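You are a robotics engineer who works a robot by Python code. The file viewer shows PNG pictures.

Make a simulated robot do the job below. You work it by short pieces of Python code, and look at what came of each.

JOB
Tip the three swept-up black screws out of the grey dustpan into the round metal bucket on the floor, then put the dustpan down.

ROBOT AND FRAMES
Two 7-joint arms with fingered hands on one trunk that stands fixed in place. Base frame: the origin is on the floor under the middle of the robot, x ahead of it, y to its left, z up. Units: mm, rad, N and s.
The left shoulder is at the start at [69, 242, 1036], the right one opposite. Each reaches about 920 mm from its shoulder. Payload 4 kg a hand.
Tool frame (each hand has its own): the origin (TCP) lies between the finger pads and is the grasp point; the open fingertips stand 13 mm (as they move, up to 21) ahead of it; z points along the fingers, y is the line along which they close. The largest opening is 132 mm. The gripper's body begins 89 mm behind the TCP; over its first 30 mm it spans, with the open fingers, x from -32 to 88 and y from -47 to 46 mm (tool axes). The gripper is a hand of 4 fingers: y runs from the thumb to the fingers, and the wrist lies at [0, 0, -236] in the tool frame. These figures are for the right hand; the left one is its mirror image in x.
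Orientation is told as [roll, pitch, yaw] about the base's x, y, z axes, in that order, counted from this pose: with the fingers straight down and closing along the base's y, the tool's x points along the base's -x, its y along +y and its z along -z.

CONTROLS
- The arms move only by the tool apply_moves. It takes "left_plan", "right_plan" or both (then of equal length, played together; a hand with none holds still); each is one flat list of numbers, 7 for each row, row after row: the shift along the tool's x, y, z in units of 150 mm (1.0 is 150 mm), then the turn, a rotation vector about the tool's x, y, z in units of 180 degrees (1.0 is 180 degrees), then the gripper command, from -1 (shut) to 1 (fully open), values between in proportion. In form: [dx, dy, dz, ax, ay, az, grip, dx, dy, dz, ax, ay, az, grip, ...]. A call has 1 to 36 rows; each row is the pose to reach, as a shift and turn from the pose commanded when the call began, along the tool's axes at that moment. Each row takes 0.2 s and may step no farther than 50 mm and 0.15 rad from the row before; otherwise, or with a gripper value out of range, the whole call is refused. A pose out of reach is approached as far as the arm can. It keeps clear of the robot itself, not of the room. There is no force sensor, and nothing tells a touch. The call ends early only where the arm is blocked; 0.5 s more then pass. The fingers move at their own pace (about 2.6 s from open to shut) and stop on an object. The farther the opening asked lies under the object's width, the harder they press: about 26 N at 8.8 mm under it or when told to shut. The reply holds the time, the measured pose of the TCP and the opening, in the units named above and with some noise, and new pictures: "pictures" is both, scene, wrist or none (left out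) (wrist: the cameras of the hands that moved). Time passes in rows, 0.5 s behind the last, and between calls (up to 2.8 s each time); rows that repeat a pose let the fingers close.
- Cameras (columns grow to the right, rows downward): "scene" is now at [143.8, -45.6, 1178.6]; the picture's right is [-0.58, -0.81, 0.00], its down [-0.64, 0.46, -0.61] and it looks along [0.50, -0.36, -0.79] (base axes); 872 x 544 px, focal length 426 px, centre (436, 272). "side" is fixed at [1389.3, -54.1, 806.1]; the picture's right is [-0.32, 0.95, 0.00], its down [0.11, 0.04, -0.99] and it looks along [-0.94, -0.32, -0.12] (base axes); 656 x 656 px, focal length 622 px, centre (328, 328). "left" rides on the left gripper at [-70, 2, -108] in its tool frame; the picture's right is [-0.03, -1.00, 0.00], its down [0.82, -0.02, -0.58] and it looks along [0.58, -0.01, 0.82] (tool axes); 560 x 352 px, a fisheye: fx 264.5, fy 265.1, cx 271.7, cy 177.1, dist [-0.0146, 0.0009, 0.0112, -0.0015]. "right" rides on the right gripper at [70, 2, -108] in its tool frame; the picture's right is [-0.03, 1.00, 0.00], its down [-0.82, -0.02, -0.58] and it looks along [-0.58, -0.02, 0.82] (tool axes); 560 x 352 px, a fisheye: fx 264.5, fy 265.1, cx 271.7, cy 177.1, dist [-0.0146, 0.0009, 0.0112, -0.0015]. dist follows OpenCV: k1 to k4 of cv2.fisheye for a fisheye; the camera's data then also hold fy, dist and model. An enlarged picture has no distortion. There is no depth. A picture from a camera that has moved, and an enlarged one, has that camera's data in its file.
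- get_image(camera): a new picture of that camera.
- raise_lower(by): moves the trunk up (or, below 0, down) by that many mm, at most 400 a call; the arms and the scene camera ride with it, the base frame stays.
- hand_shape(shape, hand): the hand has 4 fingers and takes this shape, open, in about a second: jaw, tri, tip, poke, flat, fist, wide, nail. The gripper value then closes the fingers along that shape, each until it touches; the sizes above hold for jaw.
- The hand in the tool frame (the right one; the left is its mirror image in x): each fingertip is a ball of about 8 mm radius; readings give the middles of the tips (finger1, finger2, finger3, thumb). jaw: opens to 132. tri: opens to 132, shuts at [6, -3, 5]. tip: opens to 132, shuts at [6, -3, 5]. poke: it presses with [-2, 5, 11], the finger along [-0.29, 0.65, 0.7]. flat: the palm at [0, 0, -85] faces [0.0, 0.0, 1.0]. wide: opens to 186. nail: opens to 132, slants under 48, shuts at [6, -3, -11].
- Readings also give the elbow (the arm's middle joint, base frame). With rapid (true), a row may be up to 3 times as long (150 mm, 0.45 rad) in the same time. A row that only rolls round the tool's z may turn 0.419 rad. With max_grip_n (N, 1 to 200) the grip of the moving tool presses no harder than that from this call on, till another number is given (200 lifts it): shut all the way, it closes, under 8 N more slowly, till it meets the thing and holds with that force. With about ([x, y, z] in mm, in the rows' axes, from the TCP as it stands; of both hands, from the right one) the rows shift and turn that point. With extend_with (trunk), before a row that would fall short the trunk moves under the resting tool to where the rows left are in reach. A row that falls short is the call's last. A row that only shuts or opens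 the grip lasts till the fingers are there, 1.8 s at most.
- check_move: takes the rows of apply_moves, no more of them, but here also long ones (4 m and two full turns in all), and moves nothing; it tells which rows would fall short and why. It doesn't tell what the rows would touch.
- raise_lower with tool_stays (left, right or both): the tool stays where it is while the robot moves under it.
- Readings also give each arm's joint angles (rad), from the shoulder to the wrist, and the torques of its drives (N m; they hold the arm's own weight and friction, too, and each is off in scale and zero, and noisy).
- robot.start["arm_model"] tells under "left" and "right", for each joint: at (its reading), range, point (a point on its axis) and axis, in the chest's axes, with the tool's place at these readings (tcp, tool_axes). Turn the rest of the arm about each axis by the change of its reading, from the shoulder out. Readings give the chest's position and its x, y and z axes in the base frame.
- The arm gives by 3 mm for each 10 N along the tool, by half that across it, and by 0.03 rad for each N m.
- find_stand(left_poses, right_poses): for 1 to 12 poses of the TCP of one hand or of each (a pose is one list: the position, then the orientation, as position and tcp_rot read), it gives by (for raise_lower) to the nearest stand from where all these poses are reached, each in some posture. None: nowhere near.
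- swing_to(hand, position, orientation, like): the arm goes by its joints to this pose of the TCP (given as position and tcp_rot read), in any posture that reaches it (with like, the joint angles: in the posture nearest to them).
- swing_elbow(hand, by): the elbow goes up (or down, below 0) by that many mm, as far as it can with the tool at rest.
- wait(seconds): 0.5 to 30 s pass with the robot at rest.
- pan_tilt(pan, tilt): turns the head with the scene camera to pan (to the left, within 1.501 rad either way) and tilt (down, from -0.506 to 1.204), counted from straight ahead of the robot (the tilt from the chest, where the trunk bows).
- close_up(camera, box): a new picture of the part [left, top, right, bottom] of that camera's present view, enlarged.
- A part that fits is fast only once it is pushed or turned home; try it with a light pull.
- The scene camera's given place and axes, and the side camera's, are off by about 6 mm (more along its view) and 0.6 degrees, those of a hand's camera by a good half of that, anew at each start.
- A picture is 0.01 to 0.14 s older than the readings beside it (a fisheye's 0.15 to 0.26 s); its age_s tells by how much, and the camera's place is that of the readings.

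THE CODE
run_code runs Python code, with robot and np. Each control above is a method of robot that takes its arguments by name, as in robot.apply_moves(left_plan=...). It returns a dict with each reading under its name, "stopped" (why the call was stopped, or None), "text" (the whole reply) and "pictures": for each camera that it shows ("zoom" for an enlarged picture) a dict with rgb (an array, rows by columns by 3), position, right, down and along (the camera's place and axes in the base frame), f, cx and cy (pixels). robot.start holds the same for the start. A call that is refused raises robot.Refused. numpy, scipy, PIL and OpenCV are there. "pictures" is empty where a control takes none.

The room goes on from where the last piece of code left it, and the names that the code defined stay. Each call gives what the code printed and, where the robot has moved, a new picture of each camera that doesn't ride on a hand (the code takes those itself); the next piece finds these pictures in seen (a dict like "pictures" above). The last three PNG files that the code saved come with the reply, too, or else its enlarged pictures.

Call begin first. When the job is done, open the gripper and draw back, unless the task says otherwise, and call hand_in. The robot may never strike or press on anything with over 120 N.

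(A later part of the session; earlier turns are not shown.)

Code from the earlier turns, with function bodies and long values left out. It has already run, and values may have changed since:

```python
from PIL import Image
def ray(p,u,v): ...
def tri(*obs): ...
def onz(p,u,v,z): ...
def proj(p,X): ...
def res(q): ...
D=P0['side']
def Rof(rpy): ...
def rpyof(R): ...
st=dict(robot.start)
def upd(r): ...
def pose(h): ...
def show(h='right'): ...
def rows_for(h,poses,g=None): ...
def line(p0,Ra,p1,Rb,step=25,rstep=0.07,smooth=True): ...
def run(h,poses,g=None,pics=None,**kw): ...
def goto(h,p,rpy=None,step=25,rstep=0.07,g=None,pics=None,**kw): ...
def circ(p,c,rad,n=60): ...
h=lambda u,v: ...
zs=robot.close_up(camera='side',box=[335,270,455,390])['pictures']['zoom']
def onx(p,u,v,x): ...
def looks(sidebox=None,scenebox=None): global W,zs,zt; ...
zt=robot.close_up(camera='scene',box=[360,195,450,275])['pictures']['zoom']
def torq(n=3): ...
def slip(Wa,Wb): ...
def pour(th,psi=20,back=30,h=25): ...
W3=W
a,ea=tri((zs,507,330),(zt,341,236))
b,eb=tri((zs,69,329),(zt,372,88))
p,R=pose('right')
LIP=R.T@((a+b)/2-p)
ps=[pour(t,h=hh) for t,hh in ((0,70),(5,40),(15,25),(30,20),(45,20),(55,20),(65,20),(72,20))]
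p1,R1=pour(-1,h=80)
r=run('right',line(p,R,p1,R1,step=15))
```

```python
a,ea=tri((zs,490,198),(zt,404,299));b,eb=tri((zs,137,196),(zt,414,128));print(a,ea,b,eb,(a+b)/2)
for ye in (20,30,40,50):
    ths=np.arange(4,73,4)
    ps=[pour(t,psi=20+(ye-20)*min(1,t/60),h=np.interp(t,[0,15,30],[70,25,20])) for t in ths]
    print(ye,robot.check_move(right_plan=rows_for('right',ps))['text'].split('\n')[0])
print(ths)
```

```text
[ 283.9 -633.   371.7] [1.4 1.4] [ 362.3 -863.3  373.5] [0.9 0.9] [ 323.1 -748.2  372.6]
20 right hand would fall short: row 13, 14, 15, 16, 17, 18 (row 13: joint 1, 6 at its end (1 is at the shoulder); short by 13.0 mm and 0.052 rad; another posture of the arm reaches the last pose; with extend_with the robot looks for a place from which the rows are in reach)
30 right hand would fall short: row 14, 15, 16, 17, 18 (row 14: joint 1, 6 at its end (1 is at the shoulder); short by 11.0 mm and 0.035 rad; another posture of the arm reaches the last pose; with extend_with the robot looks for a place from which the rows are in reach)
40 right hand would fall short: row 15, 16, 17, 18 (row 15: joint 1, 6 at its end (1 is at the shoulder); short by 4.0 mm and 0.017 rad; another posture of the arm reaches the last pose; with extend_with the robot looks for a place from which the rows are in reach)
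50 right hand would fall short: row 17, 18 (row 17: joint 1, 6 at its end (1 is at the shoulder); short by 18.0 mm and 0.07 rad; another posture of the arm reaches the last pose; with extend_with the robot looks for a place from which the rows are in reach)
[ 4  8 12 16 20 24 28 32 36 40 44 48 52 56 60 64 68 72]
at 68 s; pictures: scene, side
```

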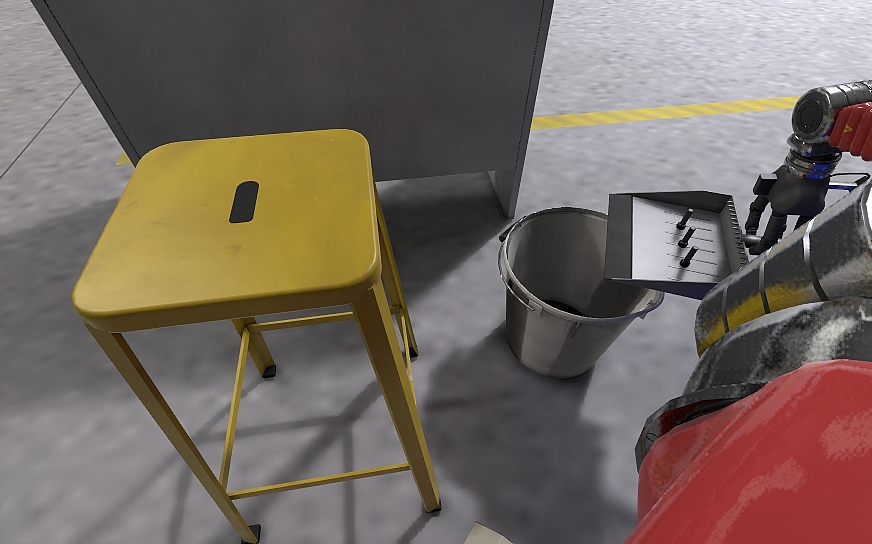

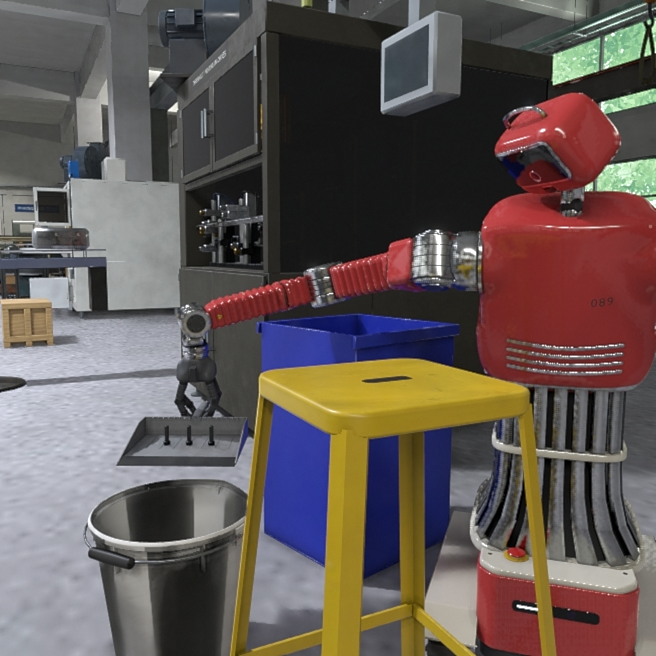

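```python
ts=(1-np.cos(np.pi*np.arange(1,13)/12))/2
ps=[pour(-1+14*t,psi=20+2*t,h=80-55*t) for t in ts]
r=run('right',ps);show()
looks([70,400,290,620],[420,130,820,400]);print(slip(W3,W))
```

```text
right [105.9, -823.2, 431.1] [-0.3 23.1 21.7] open 17.6 q [-0.874, 1.004, 1.107, 1.365, -1.963, 1.422, 0.532] elbow [-13.3, -556.1, 756.2] chest [131.8, 0.7, 808.1] [-35.0, 721.0]
[(0.25, -0.5, 0.87), (0.25, -1.0, 0.98), (0.25, 0.0, 0.97), (9.75, -12.0, 0.76)]
at 70 s; pictures: scene, side, a.png, b.png, c.png
```

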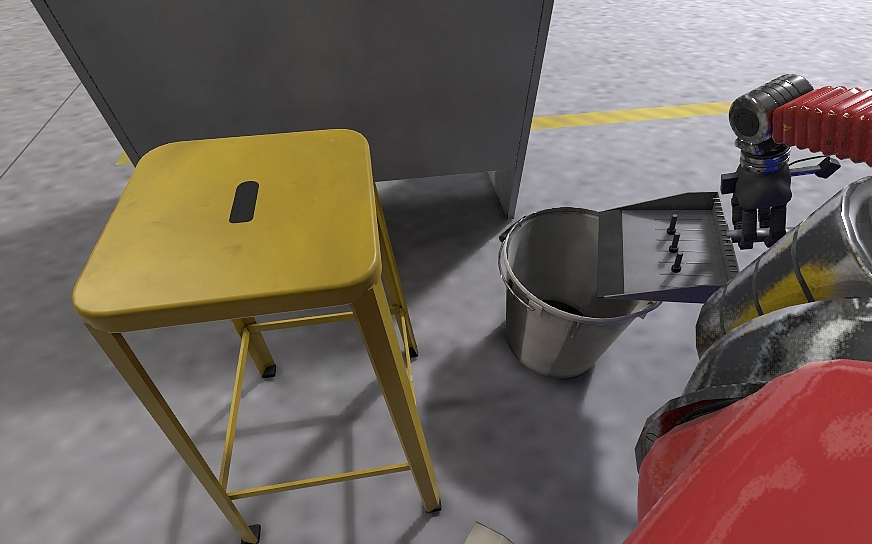

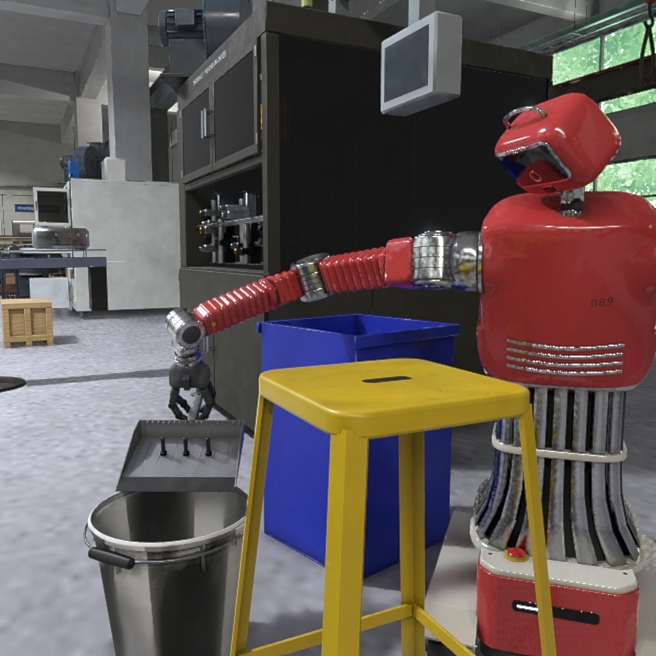

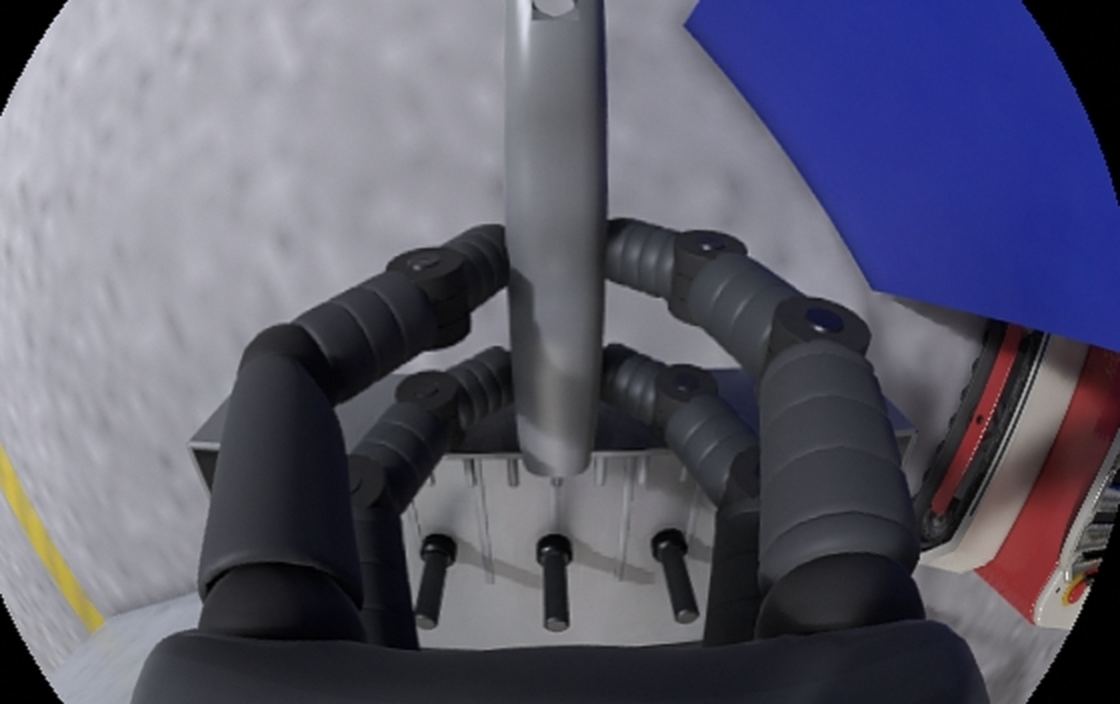

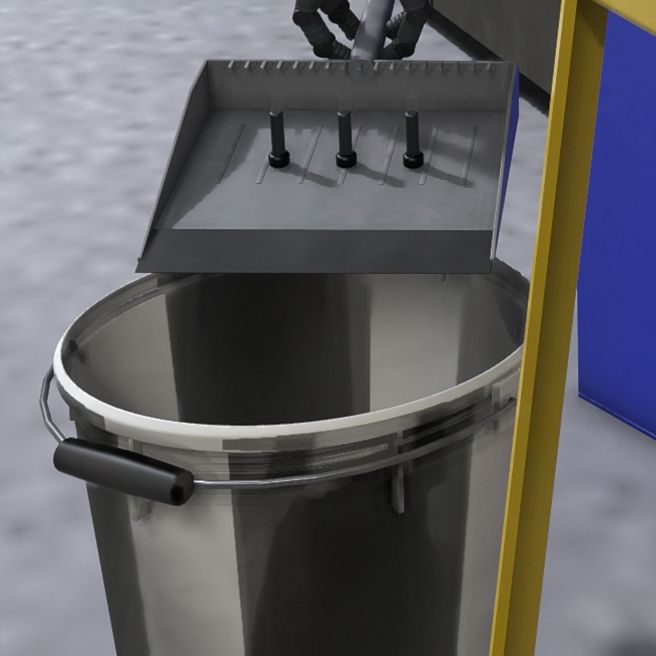

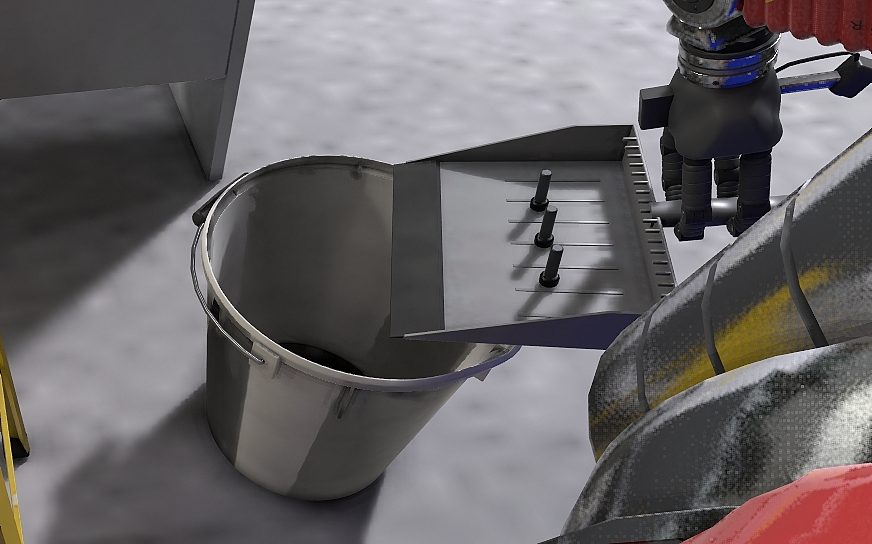

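```python
a,ea=tri((zs,490,273),(zt,390,336));b,eb=tri((zs,135,271),(zt,394,165));print(a,b,(a+b)/2)
ts=np.arange(1,25)/24
ps=[pour(13+33*t,psi=22+8*t,h=np.interp(t,[0,.3,1],[25,15,10])) for t in ts]
c=robot.check_move(right_plan=rows_for('right',ps))['text'];print(c)
if c.startswith('every'):
    r=run('right',ps);show()
    looks([70,380,310,620],[420,110,820,400]);print(slip(W3,W))
```

```text
[ 281.8 -635.6  317.5] [ 368.  -862.5  321.6] [ 324.9 -749.1  319.5]
every row is in reach
right fingertips at the last pose, as now bent (base frame): [[182.0, -801.0, 535.0], [200.0, -792.0, 505.0], [215.0, -819.0, 505.0], [198.0, -828.0, 536.0]]
right [202.2, -808.6, 523.9] [ 0.1 55.7 30.3] open 17.6 q [-0.902, 1.316, 1.073, 1.518, -2.285, 1.902, 0.759] elbow [89.6, -590.6, 777.2] chest [131.5, -0.6, 807.2] [-35.0, 721.0]
[(0.25, 0.0, 0.81), (-11.75, -4.75, 0.51), (-1.25, 0.75, 0.94), (-6.75, 4.0, 0.62)]
at 76 s; pictures: scene, side, a.png, b.png, c.png
```

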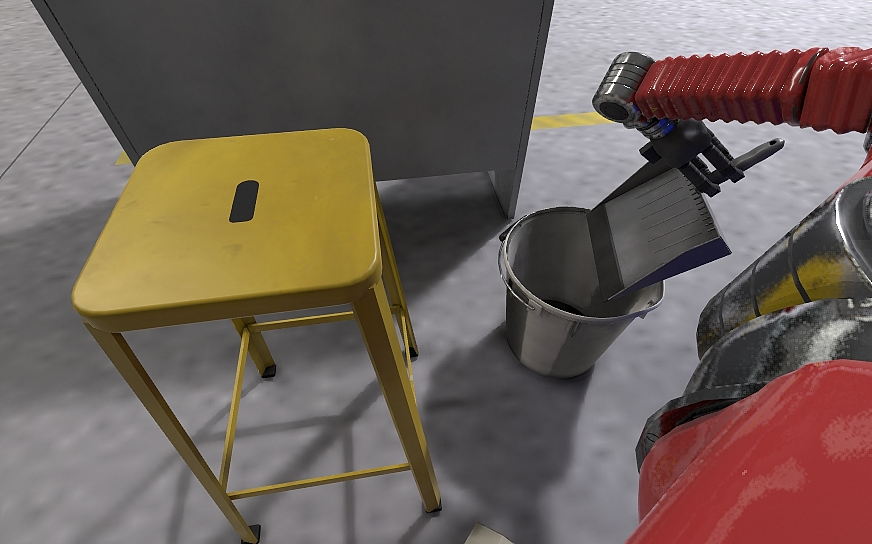

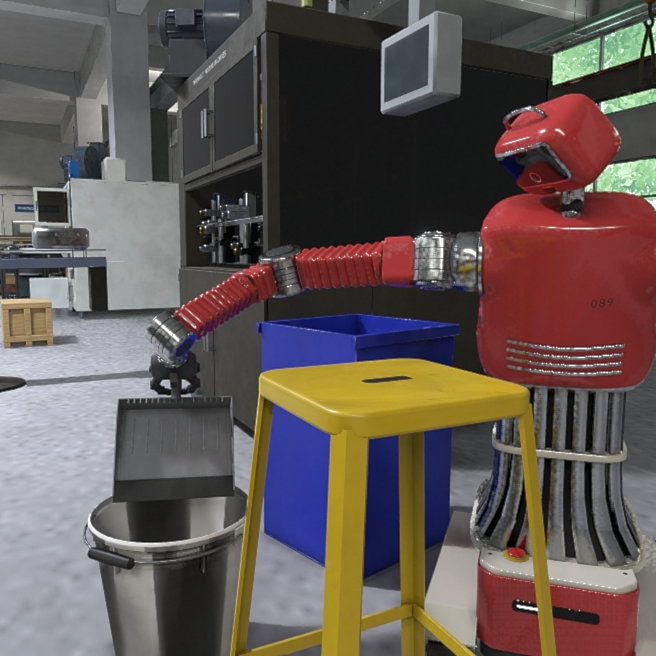

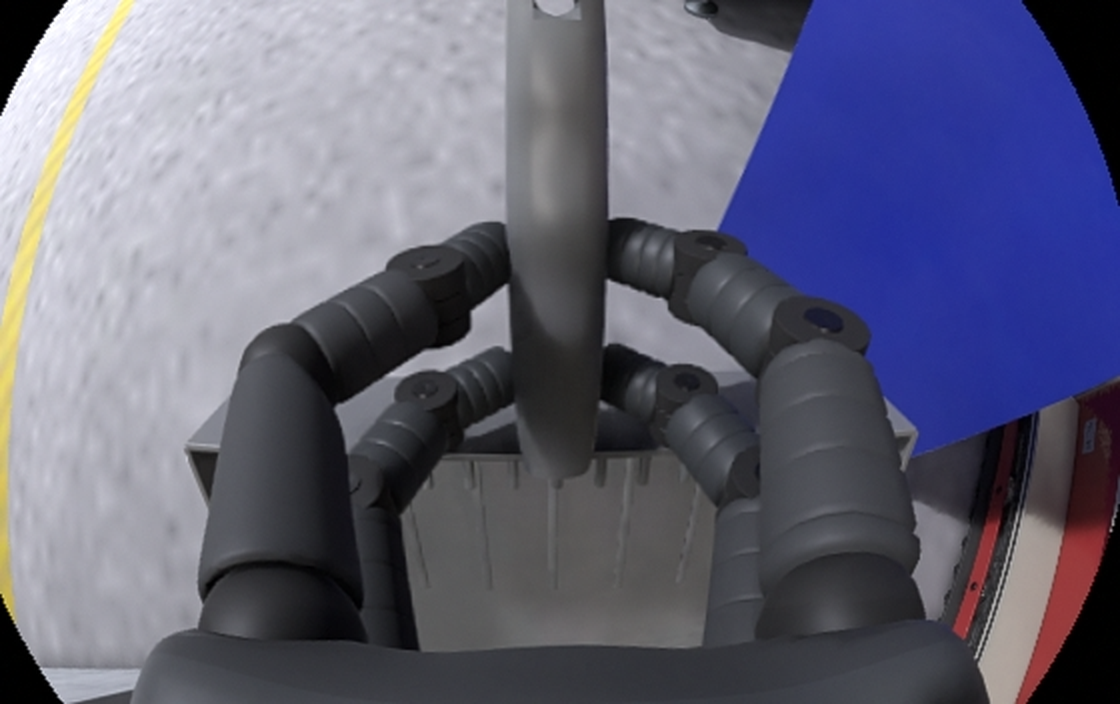

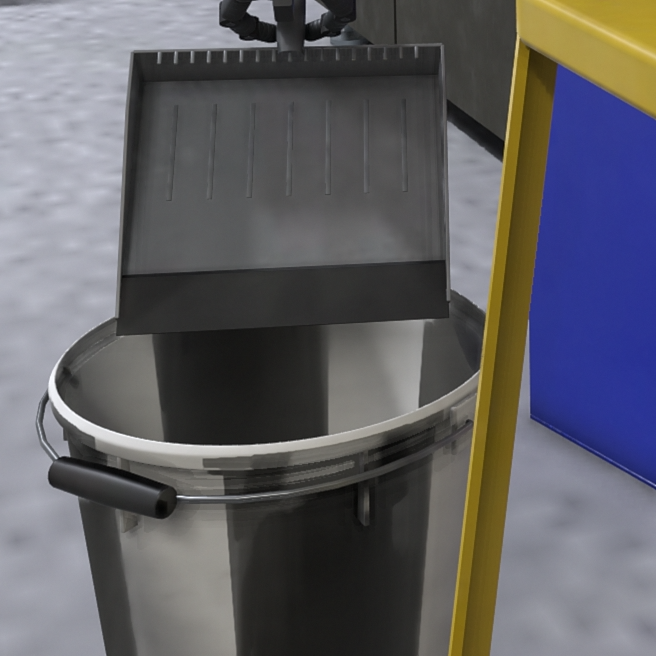

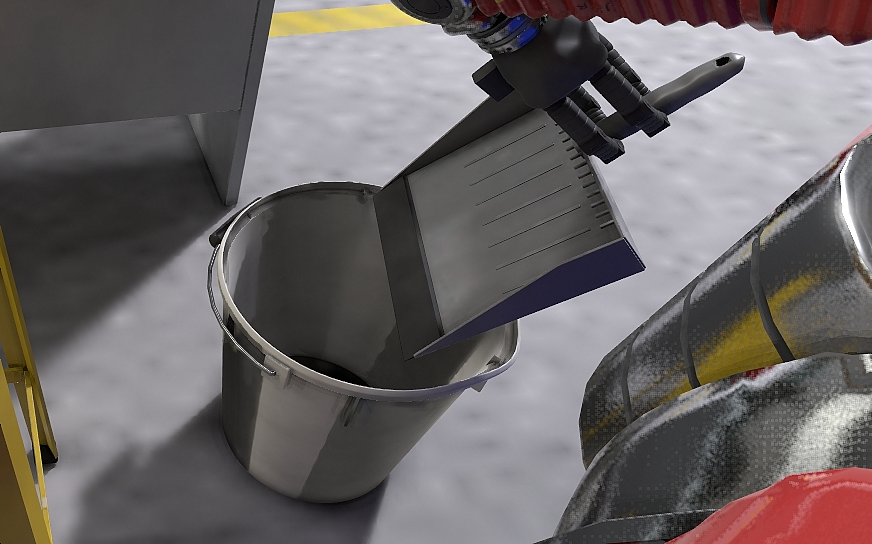

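```python
r=goto('right',[210,-770,570],[0,np.radians(11),np.radians(20)],step=15,rstep=0.06);show()
r=upd(robot.raise_lower(by=200));show()
r=upd(robot.pan_tilt(pan=-0.62,tilt=0.913))
looks();print(slip(W3,W))
```

```text
right [210.4, -770.2, 569.0] [-0.1 11.  20. ] open 16.8 q [-0.764, 1.014, 1.504, 1.583, -1.873, 1.857, 0.632] elbow [-6.1, -559.5, 756.8] chest [131.2, -0.6, 807.4] [-35.0, 721.0]
right [211.6, -769.6, 767.8] [ 0.  11.1 19.9] open 16.8 q [-0.67, 1.14, 1.244, 1.496, -2.026, 1.967, 0.67] elbow [-9.3, -576.3, 921.9] chest [58.2, -0.7, 1010.5] [-235.0, 521.0]
[(0.75, 0.0, 0.98), (7.0, -12.0, 0.5), (0.25, 1.0, 0.99), (0.0, -1.25, 0.98)]
at 85 s; pictures: scene, side, a.png
```

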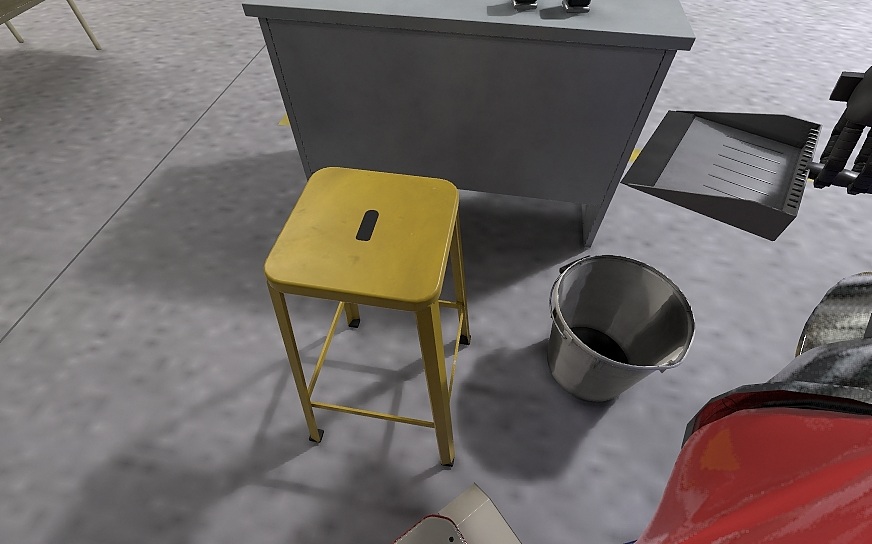

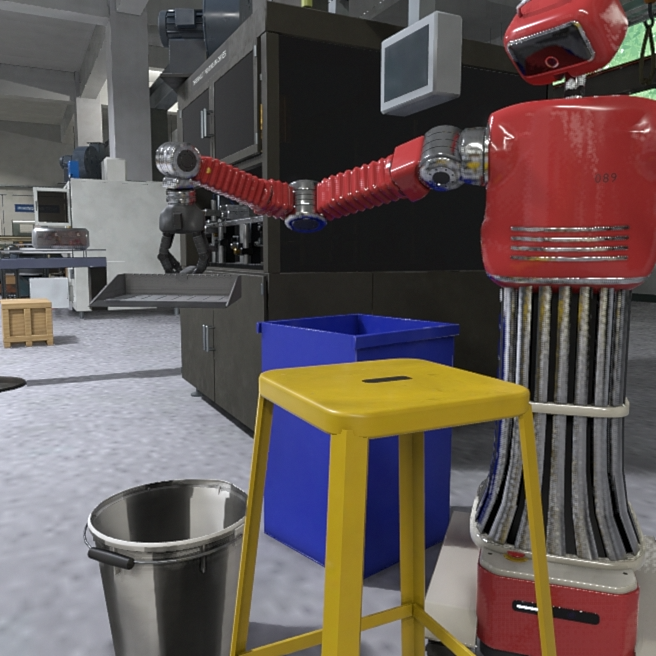

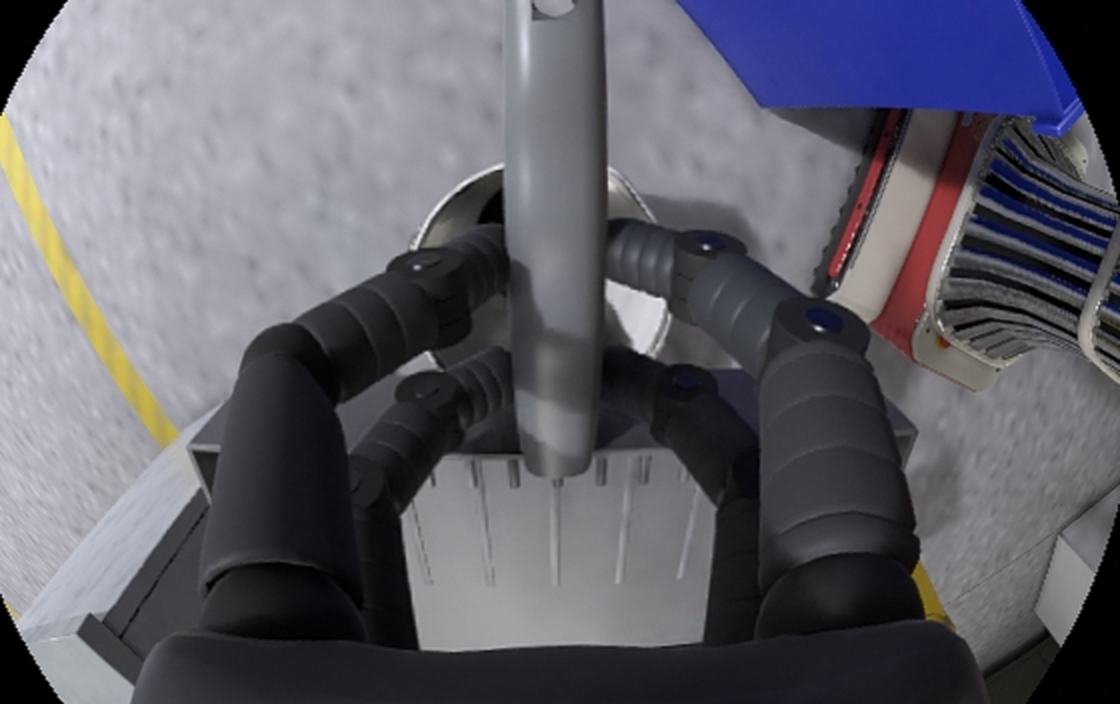

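```python
p,R=pose('right')
ps=line(p,R,[526,-239,745],Rof([0,np.radians(10),0.062]),step=30)
c=robot.check_move(right_plan=rows_for('right',ps))['text'];print(c)
if c.startswith('every'):
    r=run('right',ps);show()
    looks([240,250,500,450],[230,120,480,300]);print(slip(W3,W))
```

```text
every row is in reach
right fingertips at the last pose, as now bent (base frame): [[507.0, -223.0, 742.0], [542.0, -222.0, 736.0], [544.0, -253.0, 736.0], [509.0, -254.0, 743.0]]
right [527.2, -239.3, 744.5] [0.1 9.7 3.3] open 16.7 q [-0.972, 2.428, 0.97, 1.728, -1.199, 1.312, 2.354] elbow [346.2, -454.2, 1092.4] chest [60.0, -0.6, 1007.6] [-235.0, 521.0]
[(0.25, -0.5, 0.9), (-2.5, -12.0, 0.43), (3.0, 0.25, 0.36), (-1.0, 0.0, 0.98)]
at 91 s; pictures: scene, side, a.png, b.png, c.png
```

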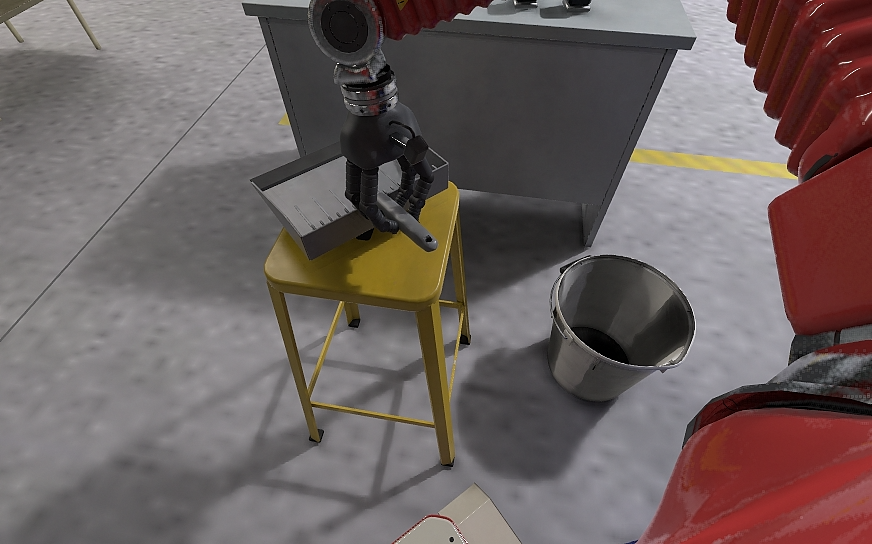

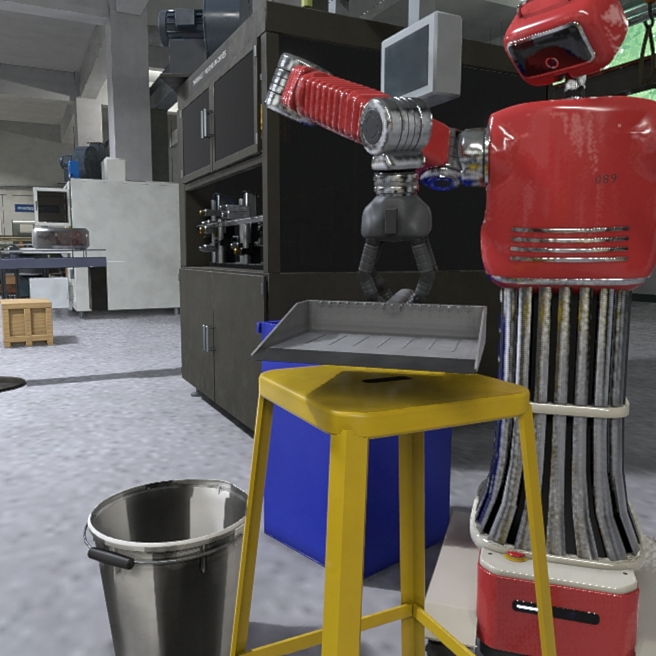

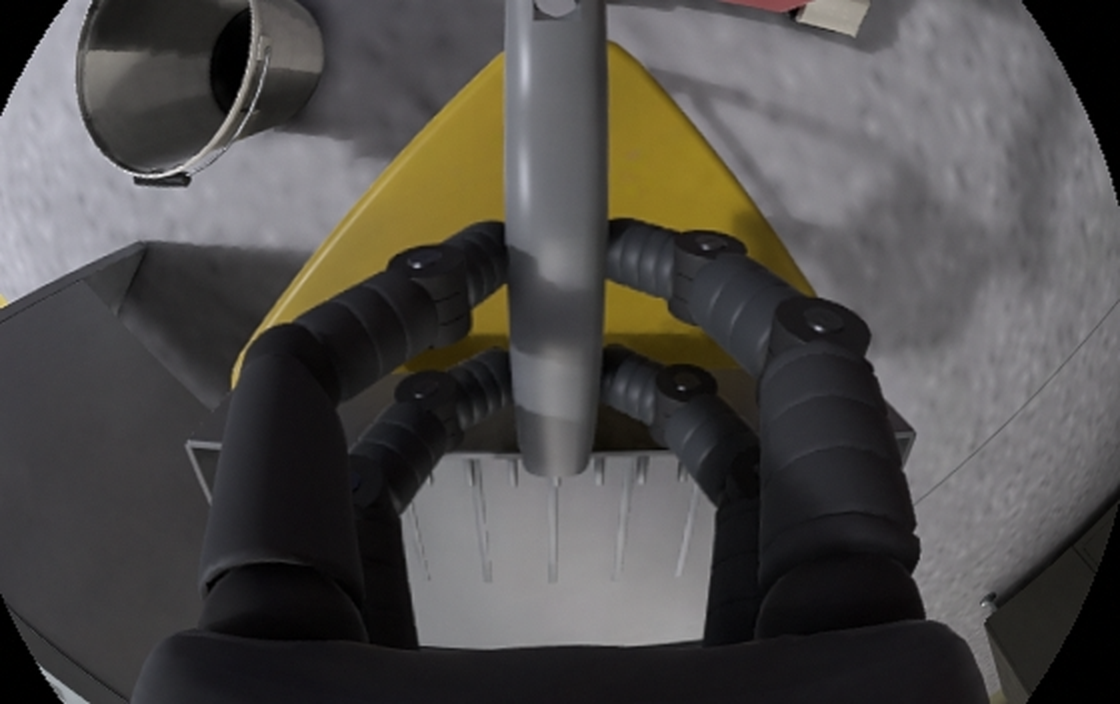

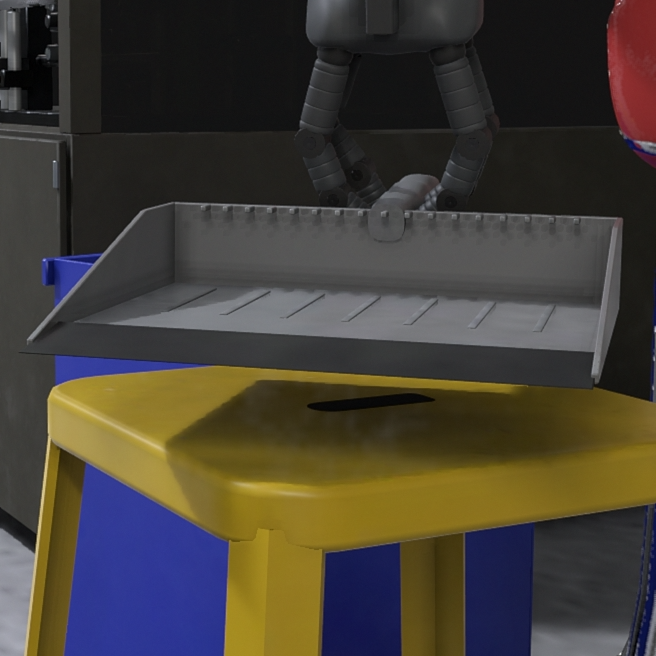

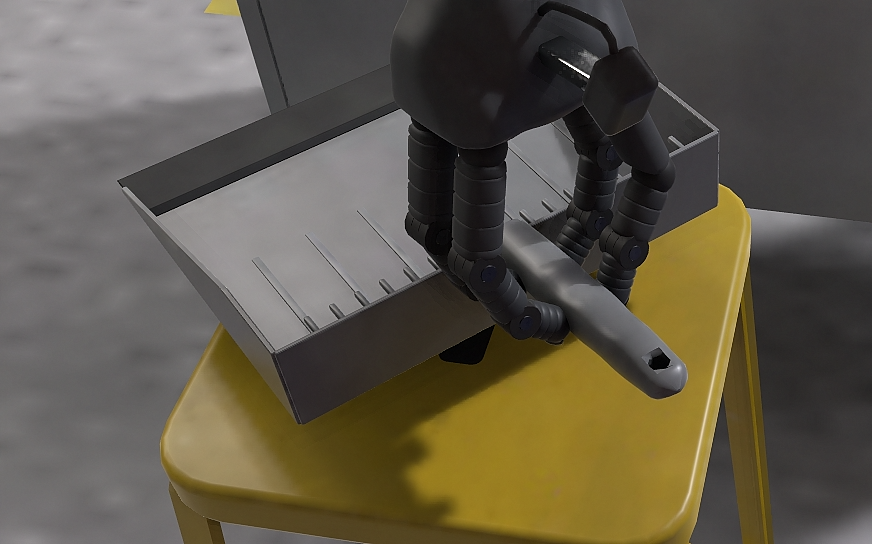

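```python
r=goto('right',[527,-239,697],[0,np.radians(9.7),0.06],step=6);show();print(st['right_joint torques'])
looks([240,250,500,450],[230,120,480,300]);print(slip(W3,W))
for q in ([774.7,-108.5,646.4],[783.7,-352.1,644.4],[562.6,-121.3,692.3],[577,-363.2,691.7]): print(proj(zs,q))
```

```text
right [527.0, -238.8, 696.0] [-0.1 10.   3.8] open 16.7 q [-1.042, 2.459, 0.925, 1.702, -1.241, 1.223, 2.347] elbow [359.7, -447.2, 1073.4] chest [60.1, -0.6, 1007.6] [-235.0, 521.0]
[20.39, 2.49, 7.68, -0.16, -0.04, 0.04, 0.02]
[(0.0, -0.25, 0.91), (-1.25, -12.0, 0.42), (9.25, -12.0, 0.54), (0.25, 2.0, 0.98)]
[597.6 495.9]
[ 23.3 458.6]
[614.9 306.3]
[167.6 291.2]
at 94 s; pictures: scene, side, a.png, b.png, c.png
```

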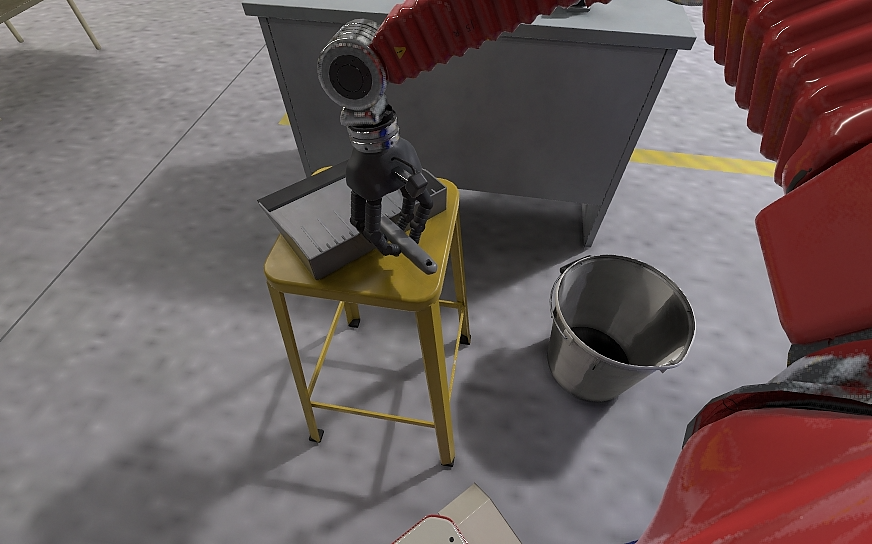

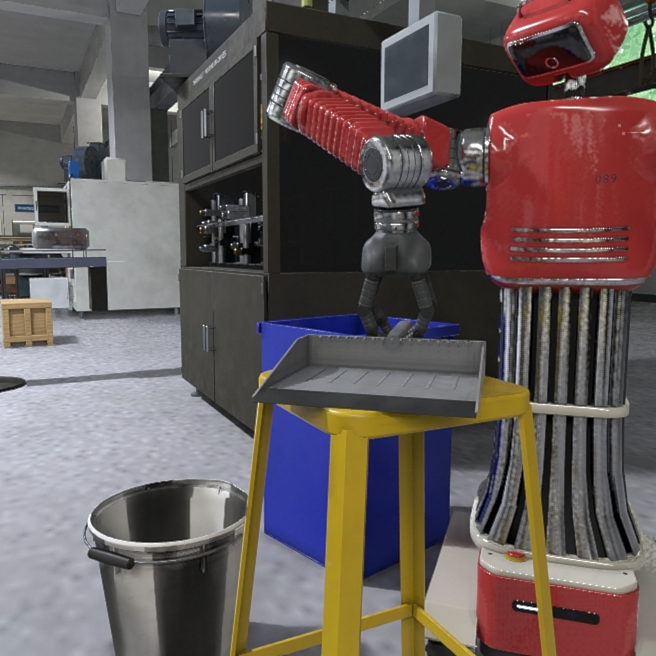

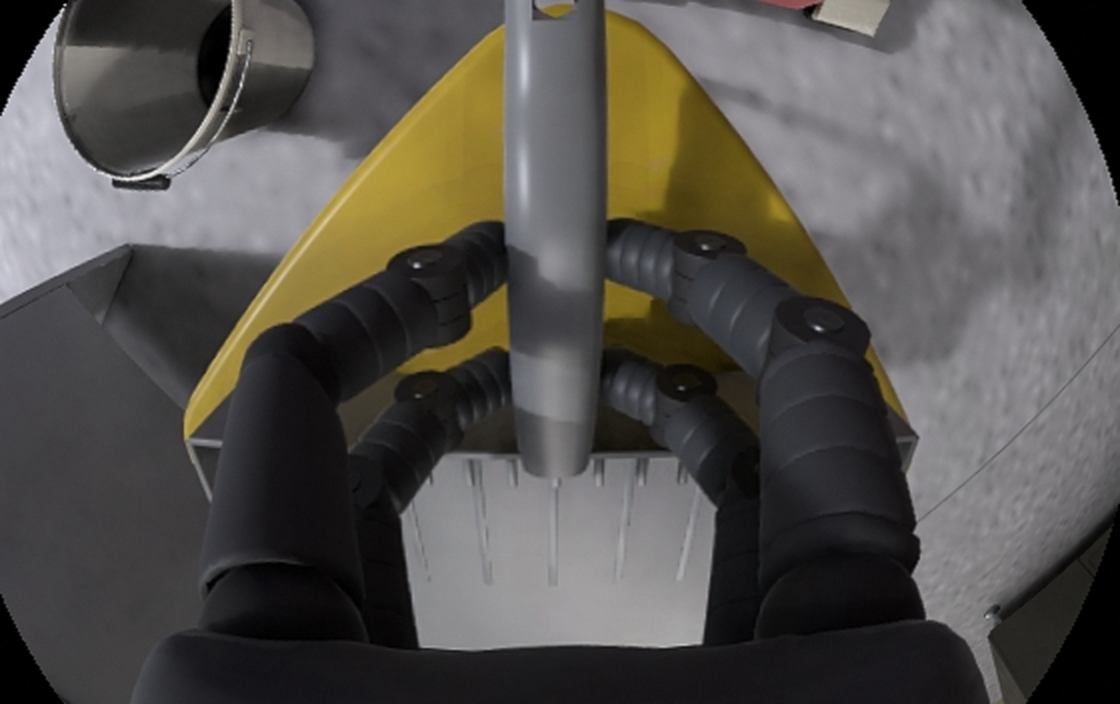

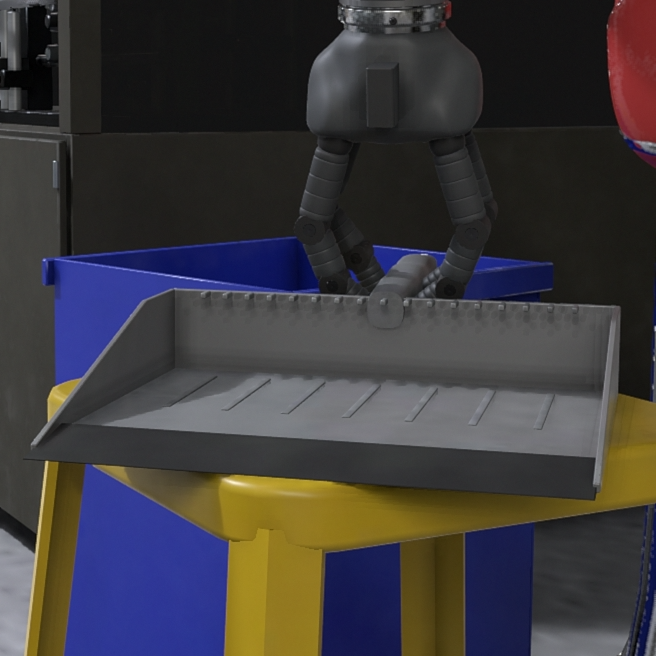

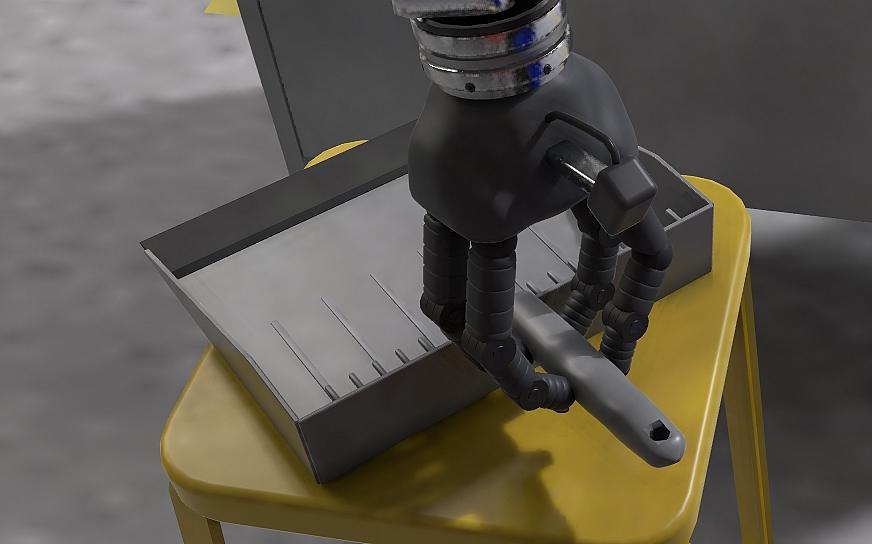

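```python
p,R=pose('right')
r=run('right',[(p,R)]*3,g=0.0);show()
r=goto('right',[520,-239,800],[0,np.radians(8),0.06],step=20);show()
r=goto('right',[380,-700,780],[0,np.radians(12),np.radians(10)],step=40,g=1.0);show()
r=goto('right',[375,-725,560],[0,np.radians(20),np.radians(10)],step=30);show()
looks()
u=proj(W,[350,-736,10]);print(u)
zw=robot.close_up(camera='right',box=[int(u[0]-62),int(u[1]-62),int(u[0]+62),int(u[1]+62)])['pictures']['zoom']
Image.fromarray(zw['rgb']).save('b.png')
Image.fromarray((255*np.clip(zw['rgb']/110.,0,1)**0.6).astype(np.uint8)).save('c.png')
```

```text
right [526.7, -237.6, 696.4] [-0.1 10.   3.8] open 66.1 q [-1.042, 2.461, 0.925, 1.702, -1.239, 1.225, 2.347] elbow [359.7, -447.2, 1073.4] chest [59.9, -0.5, 1007.6] [-235.0, 521.0]
right [519.0, -240.4, 800.1] [-0.2  8.3  3.4] open 66.1 q [-0.881, 2.393, 0.997, 1.78, -1.169, 1.379, 2.374] elbow [331.3, -464.5, 1122.6] chest [56.5, -0.7, 1013.5] [-235.0, 521.0]
right [378.9, -698.9, 779.6] [ 0.1 11.6 10. ] open 130.7 q [-0.524, 1.585, 0.742, 1.358, -1.634, 1.759, 1.185] elbow [110.6, -597.5, 1013.8] chest [58.1, -1.3, 1012.6] [-241.0, 515.0]
right [375.6, -723.6, 578.3] [ 0.  19.3  9.7] open 130.7 q [-1.18, 2.175, 0.035, 0.92, -0.581, 0.998, 0.841] elbow [277.7, -534.2, 1018.1] chest [57.7, -0.7, 1015.4] [-241.0, 515.0]
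[270.1 103.7]
at 106 s; pictures: scene, side, a.png, b.png, c.png
```

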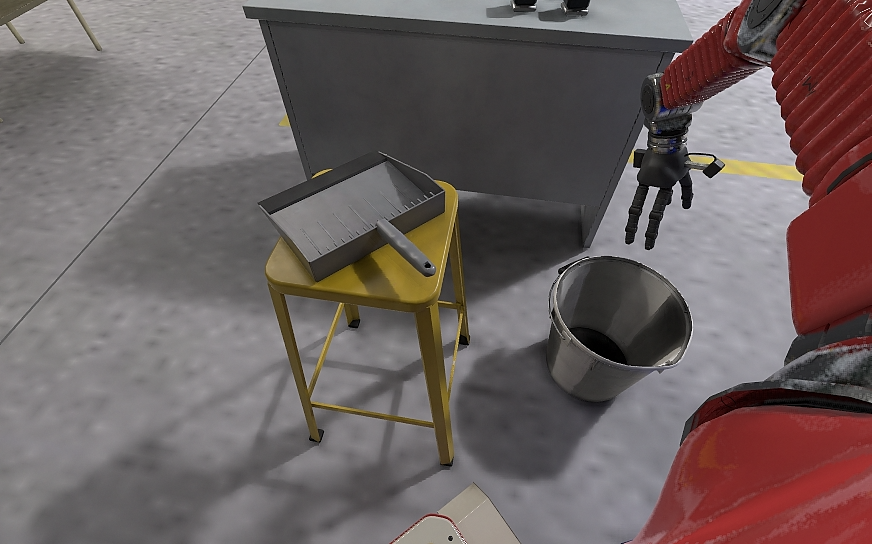

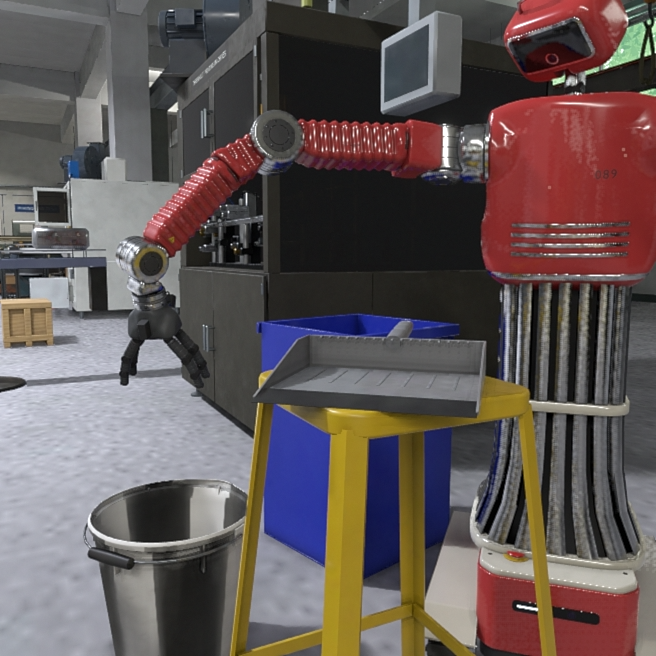

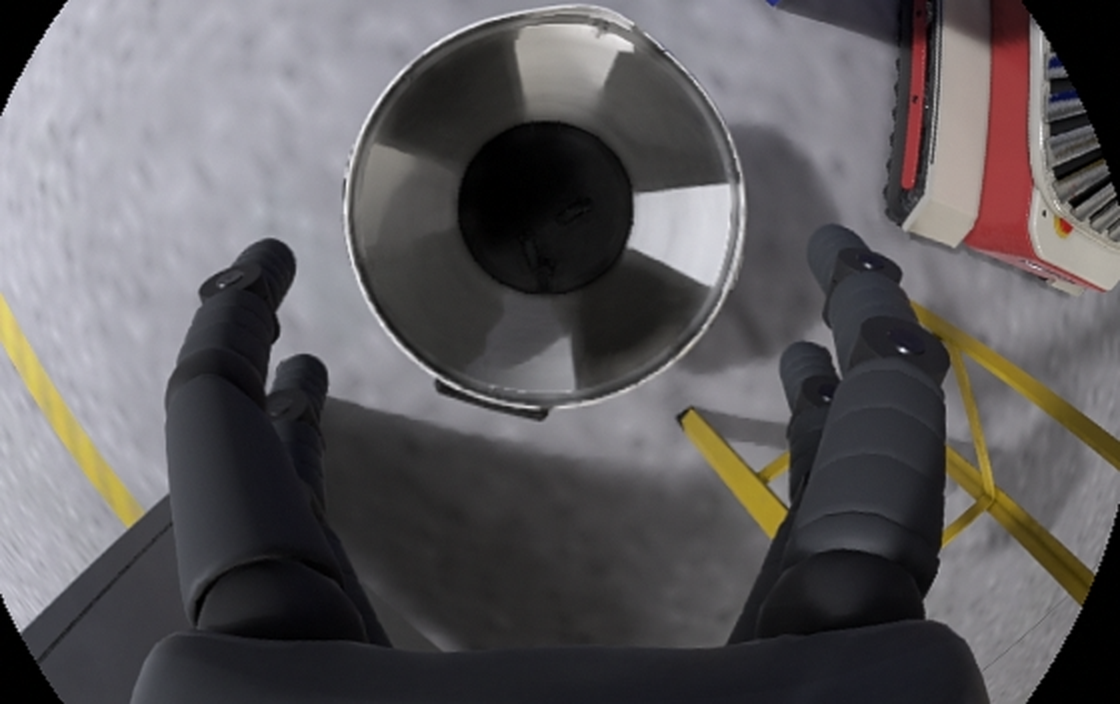

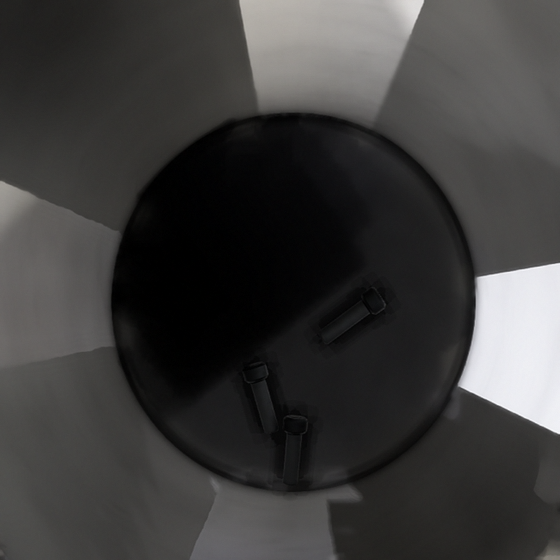

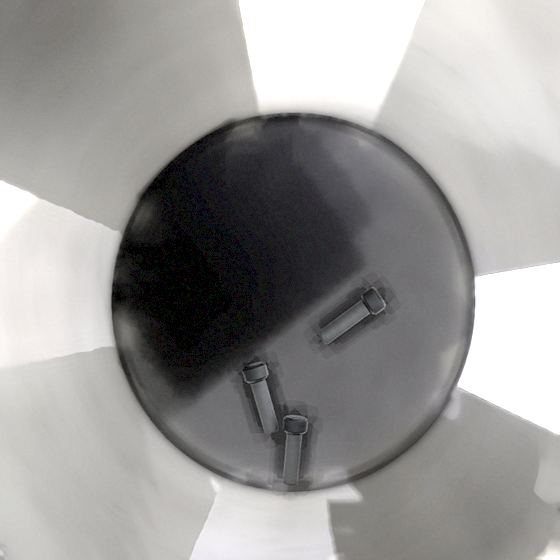

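```python
r=goto('right',[350,-640,800],[0,np.radians(5),np.radians(5)],step=35);show()
r=goto('right',[342,-520,880],[0,0,0],step=35);show();show('left')
r=upd(robot.wait(seconds=1.0))
```

```text
right [348.4, -638.3, 800.5] [0.  5.1 5.2] open 130.7 q [0.01, 2.375, -0.674, 1.719, -0.642, 0.895, 1.035] elbow [151.1, -500.7, 1240.1] chest [56.6, -1.2, 1013.3] [-241.0, 515.0]
right [342.2, -521.7, 879.6] [-0.2  0.1  0.2] open 130.7 q [0.497, 2.327, -0.538, 2.075, -0.962, 1.131, 1.616] elbow [34.4, -512.1, 1241.1] chest [56.4, -1.5, 1013.3] [-241.0, 515.0]
left [439.5, 238.7, 916.5] [-0.1 -0.1  0.1] open 131.8 q [1.733, 0.92, -1.044, 2.11, -1.342, 1.998, -0.339] elbow [311.7, 506.8, 1015.0] chest [56.4, -1.5, 1013.3] [-241.0, 515.0]
at 112 s; pictures: scene, side
```

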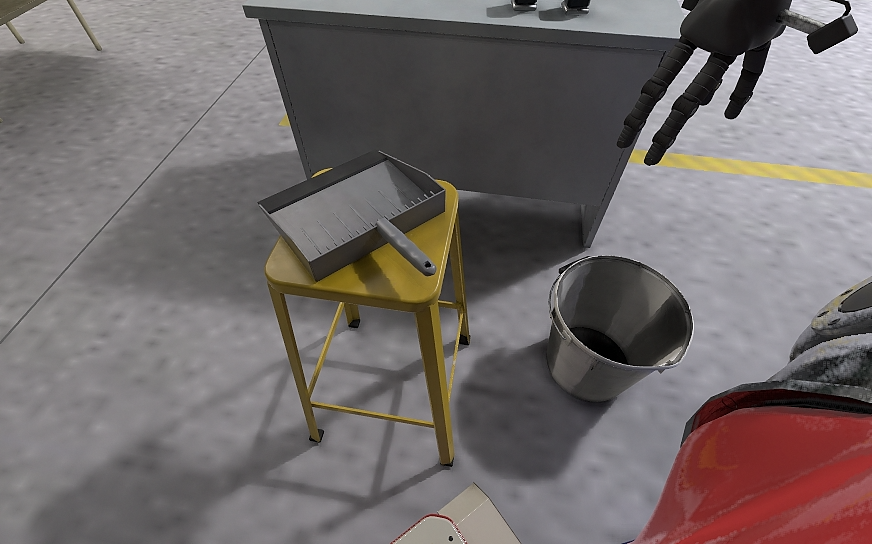

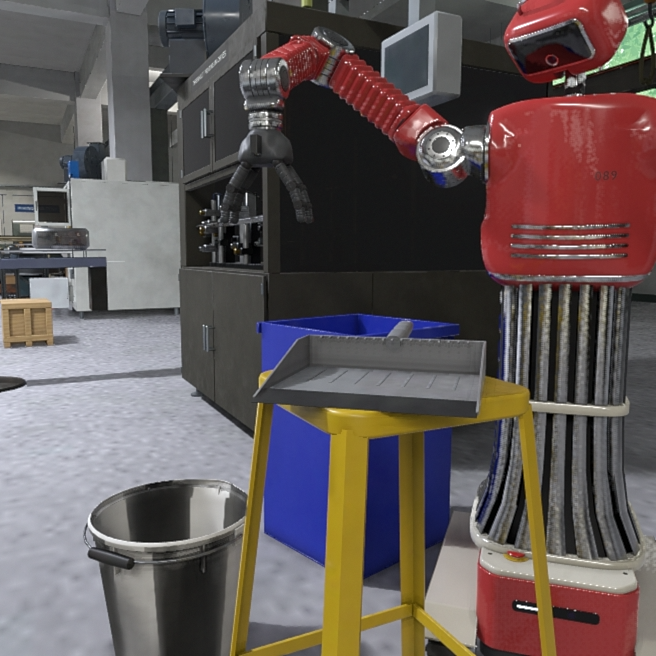

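Request:
hand_in()

```text
Handed in.
```

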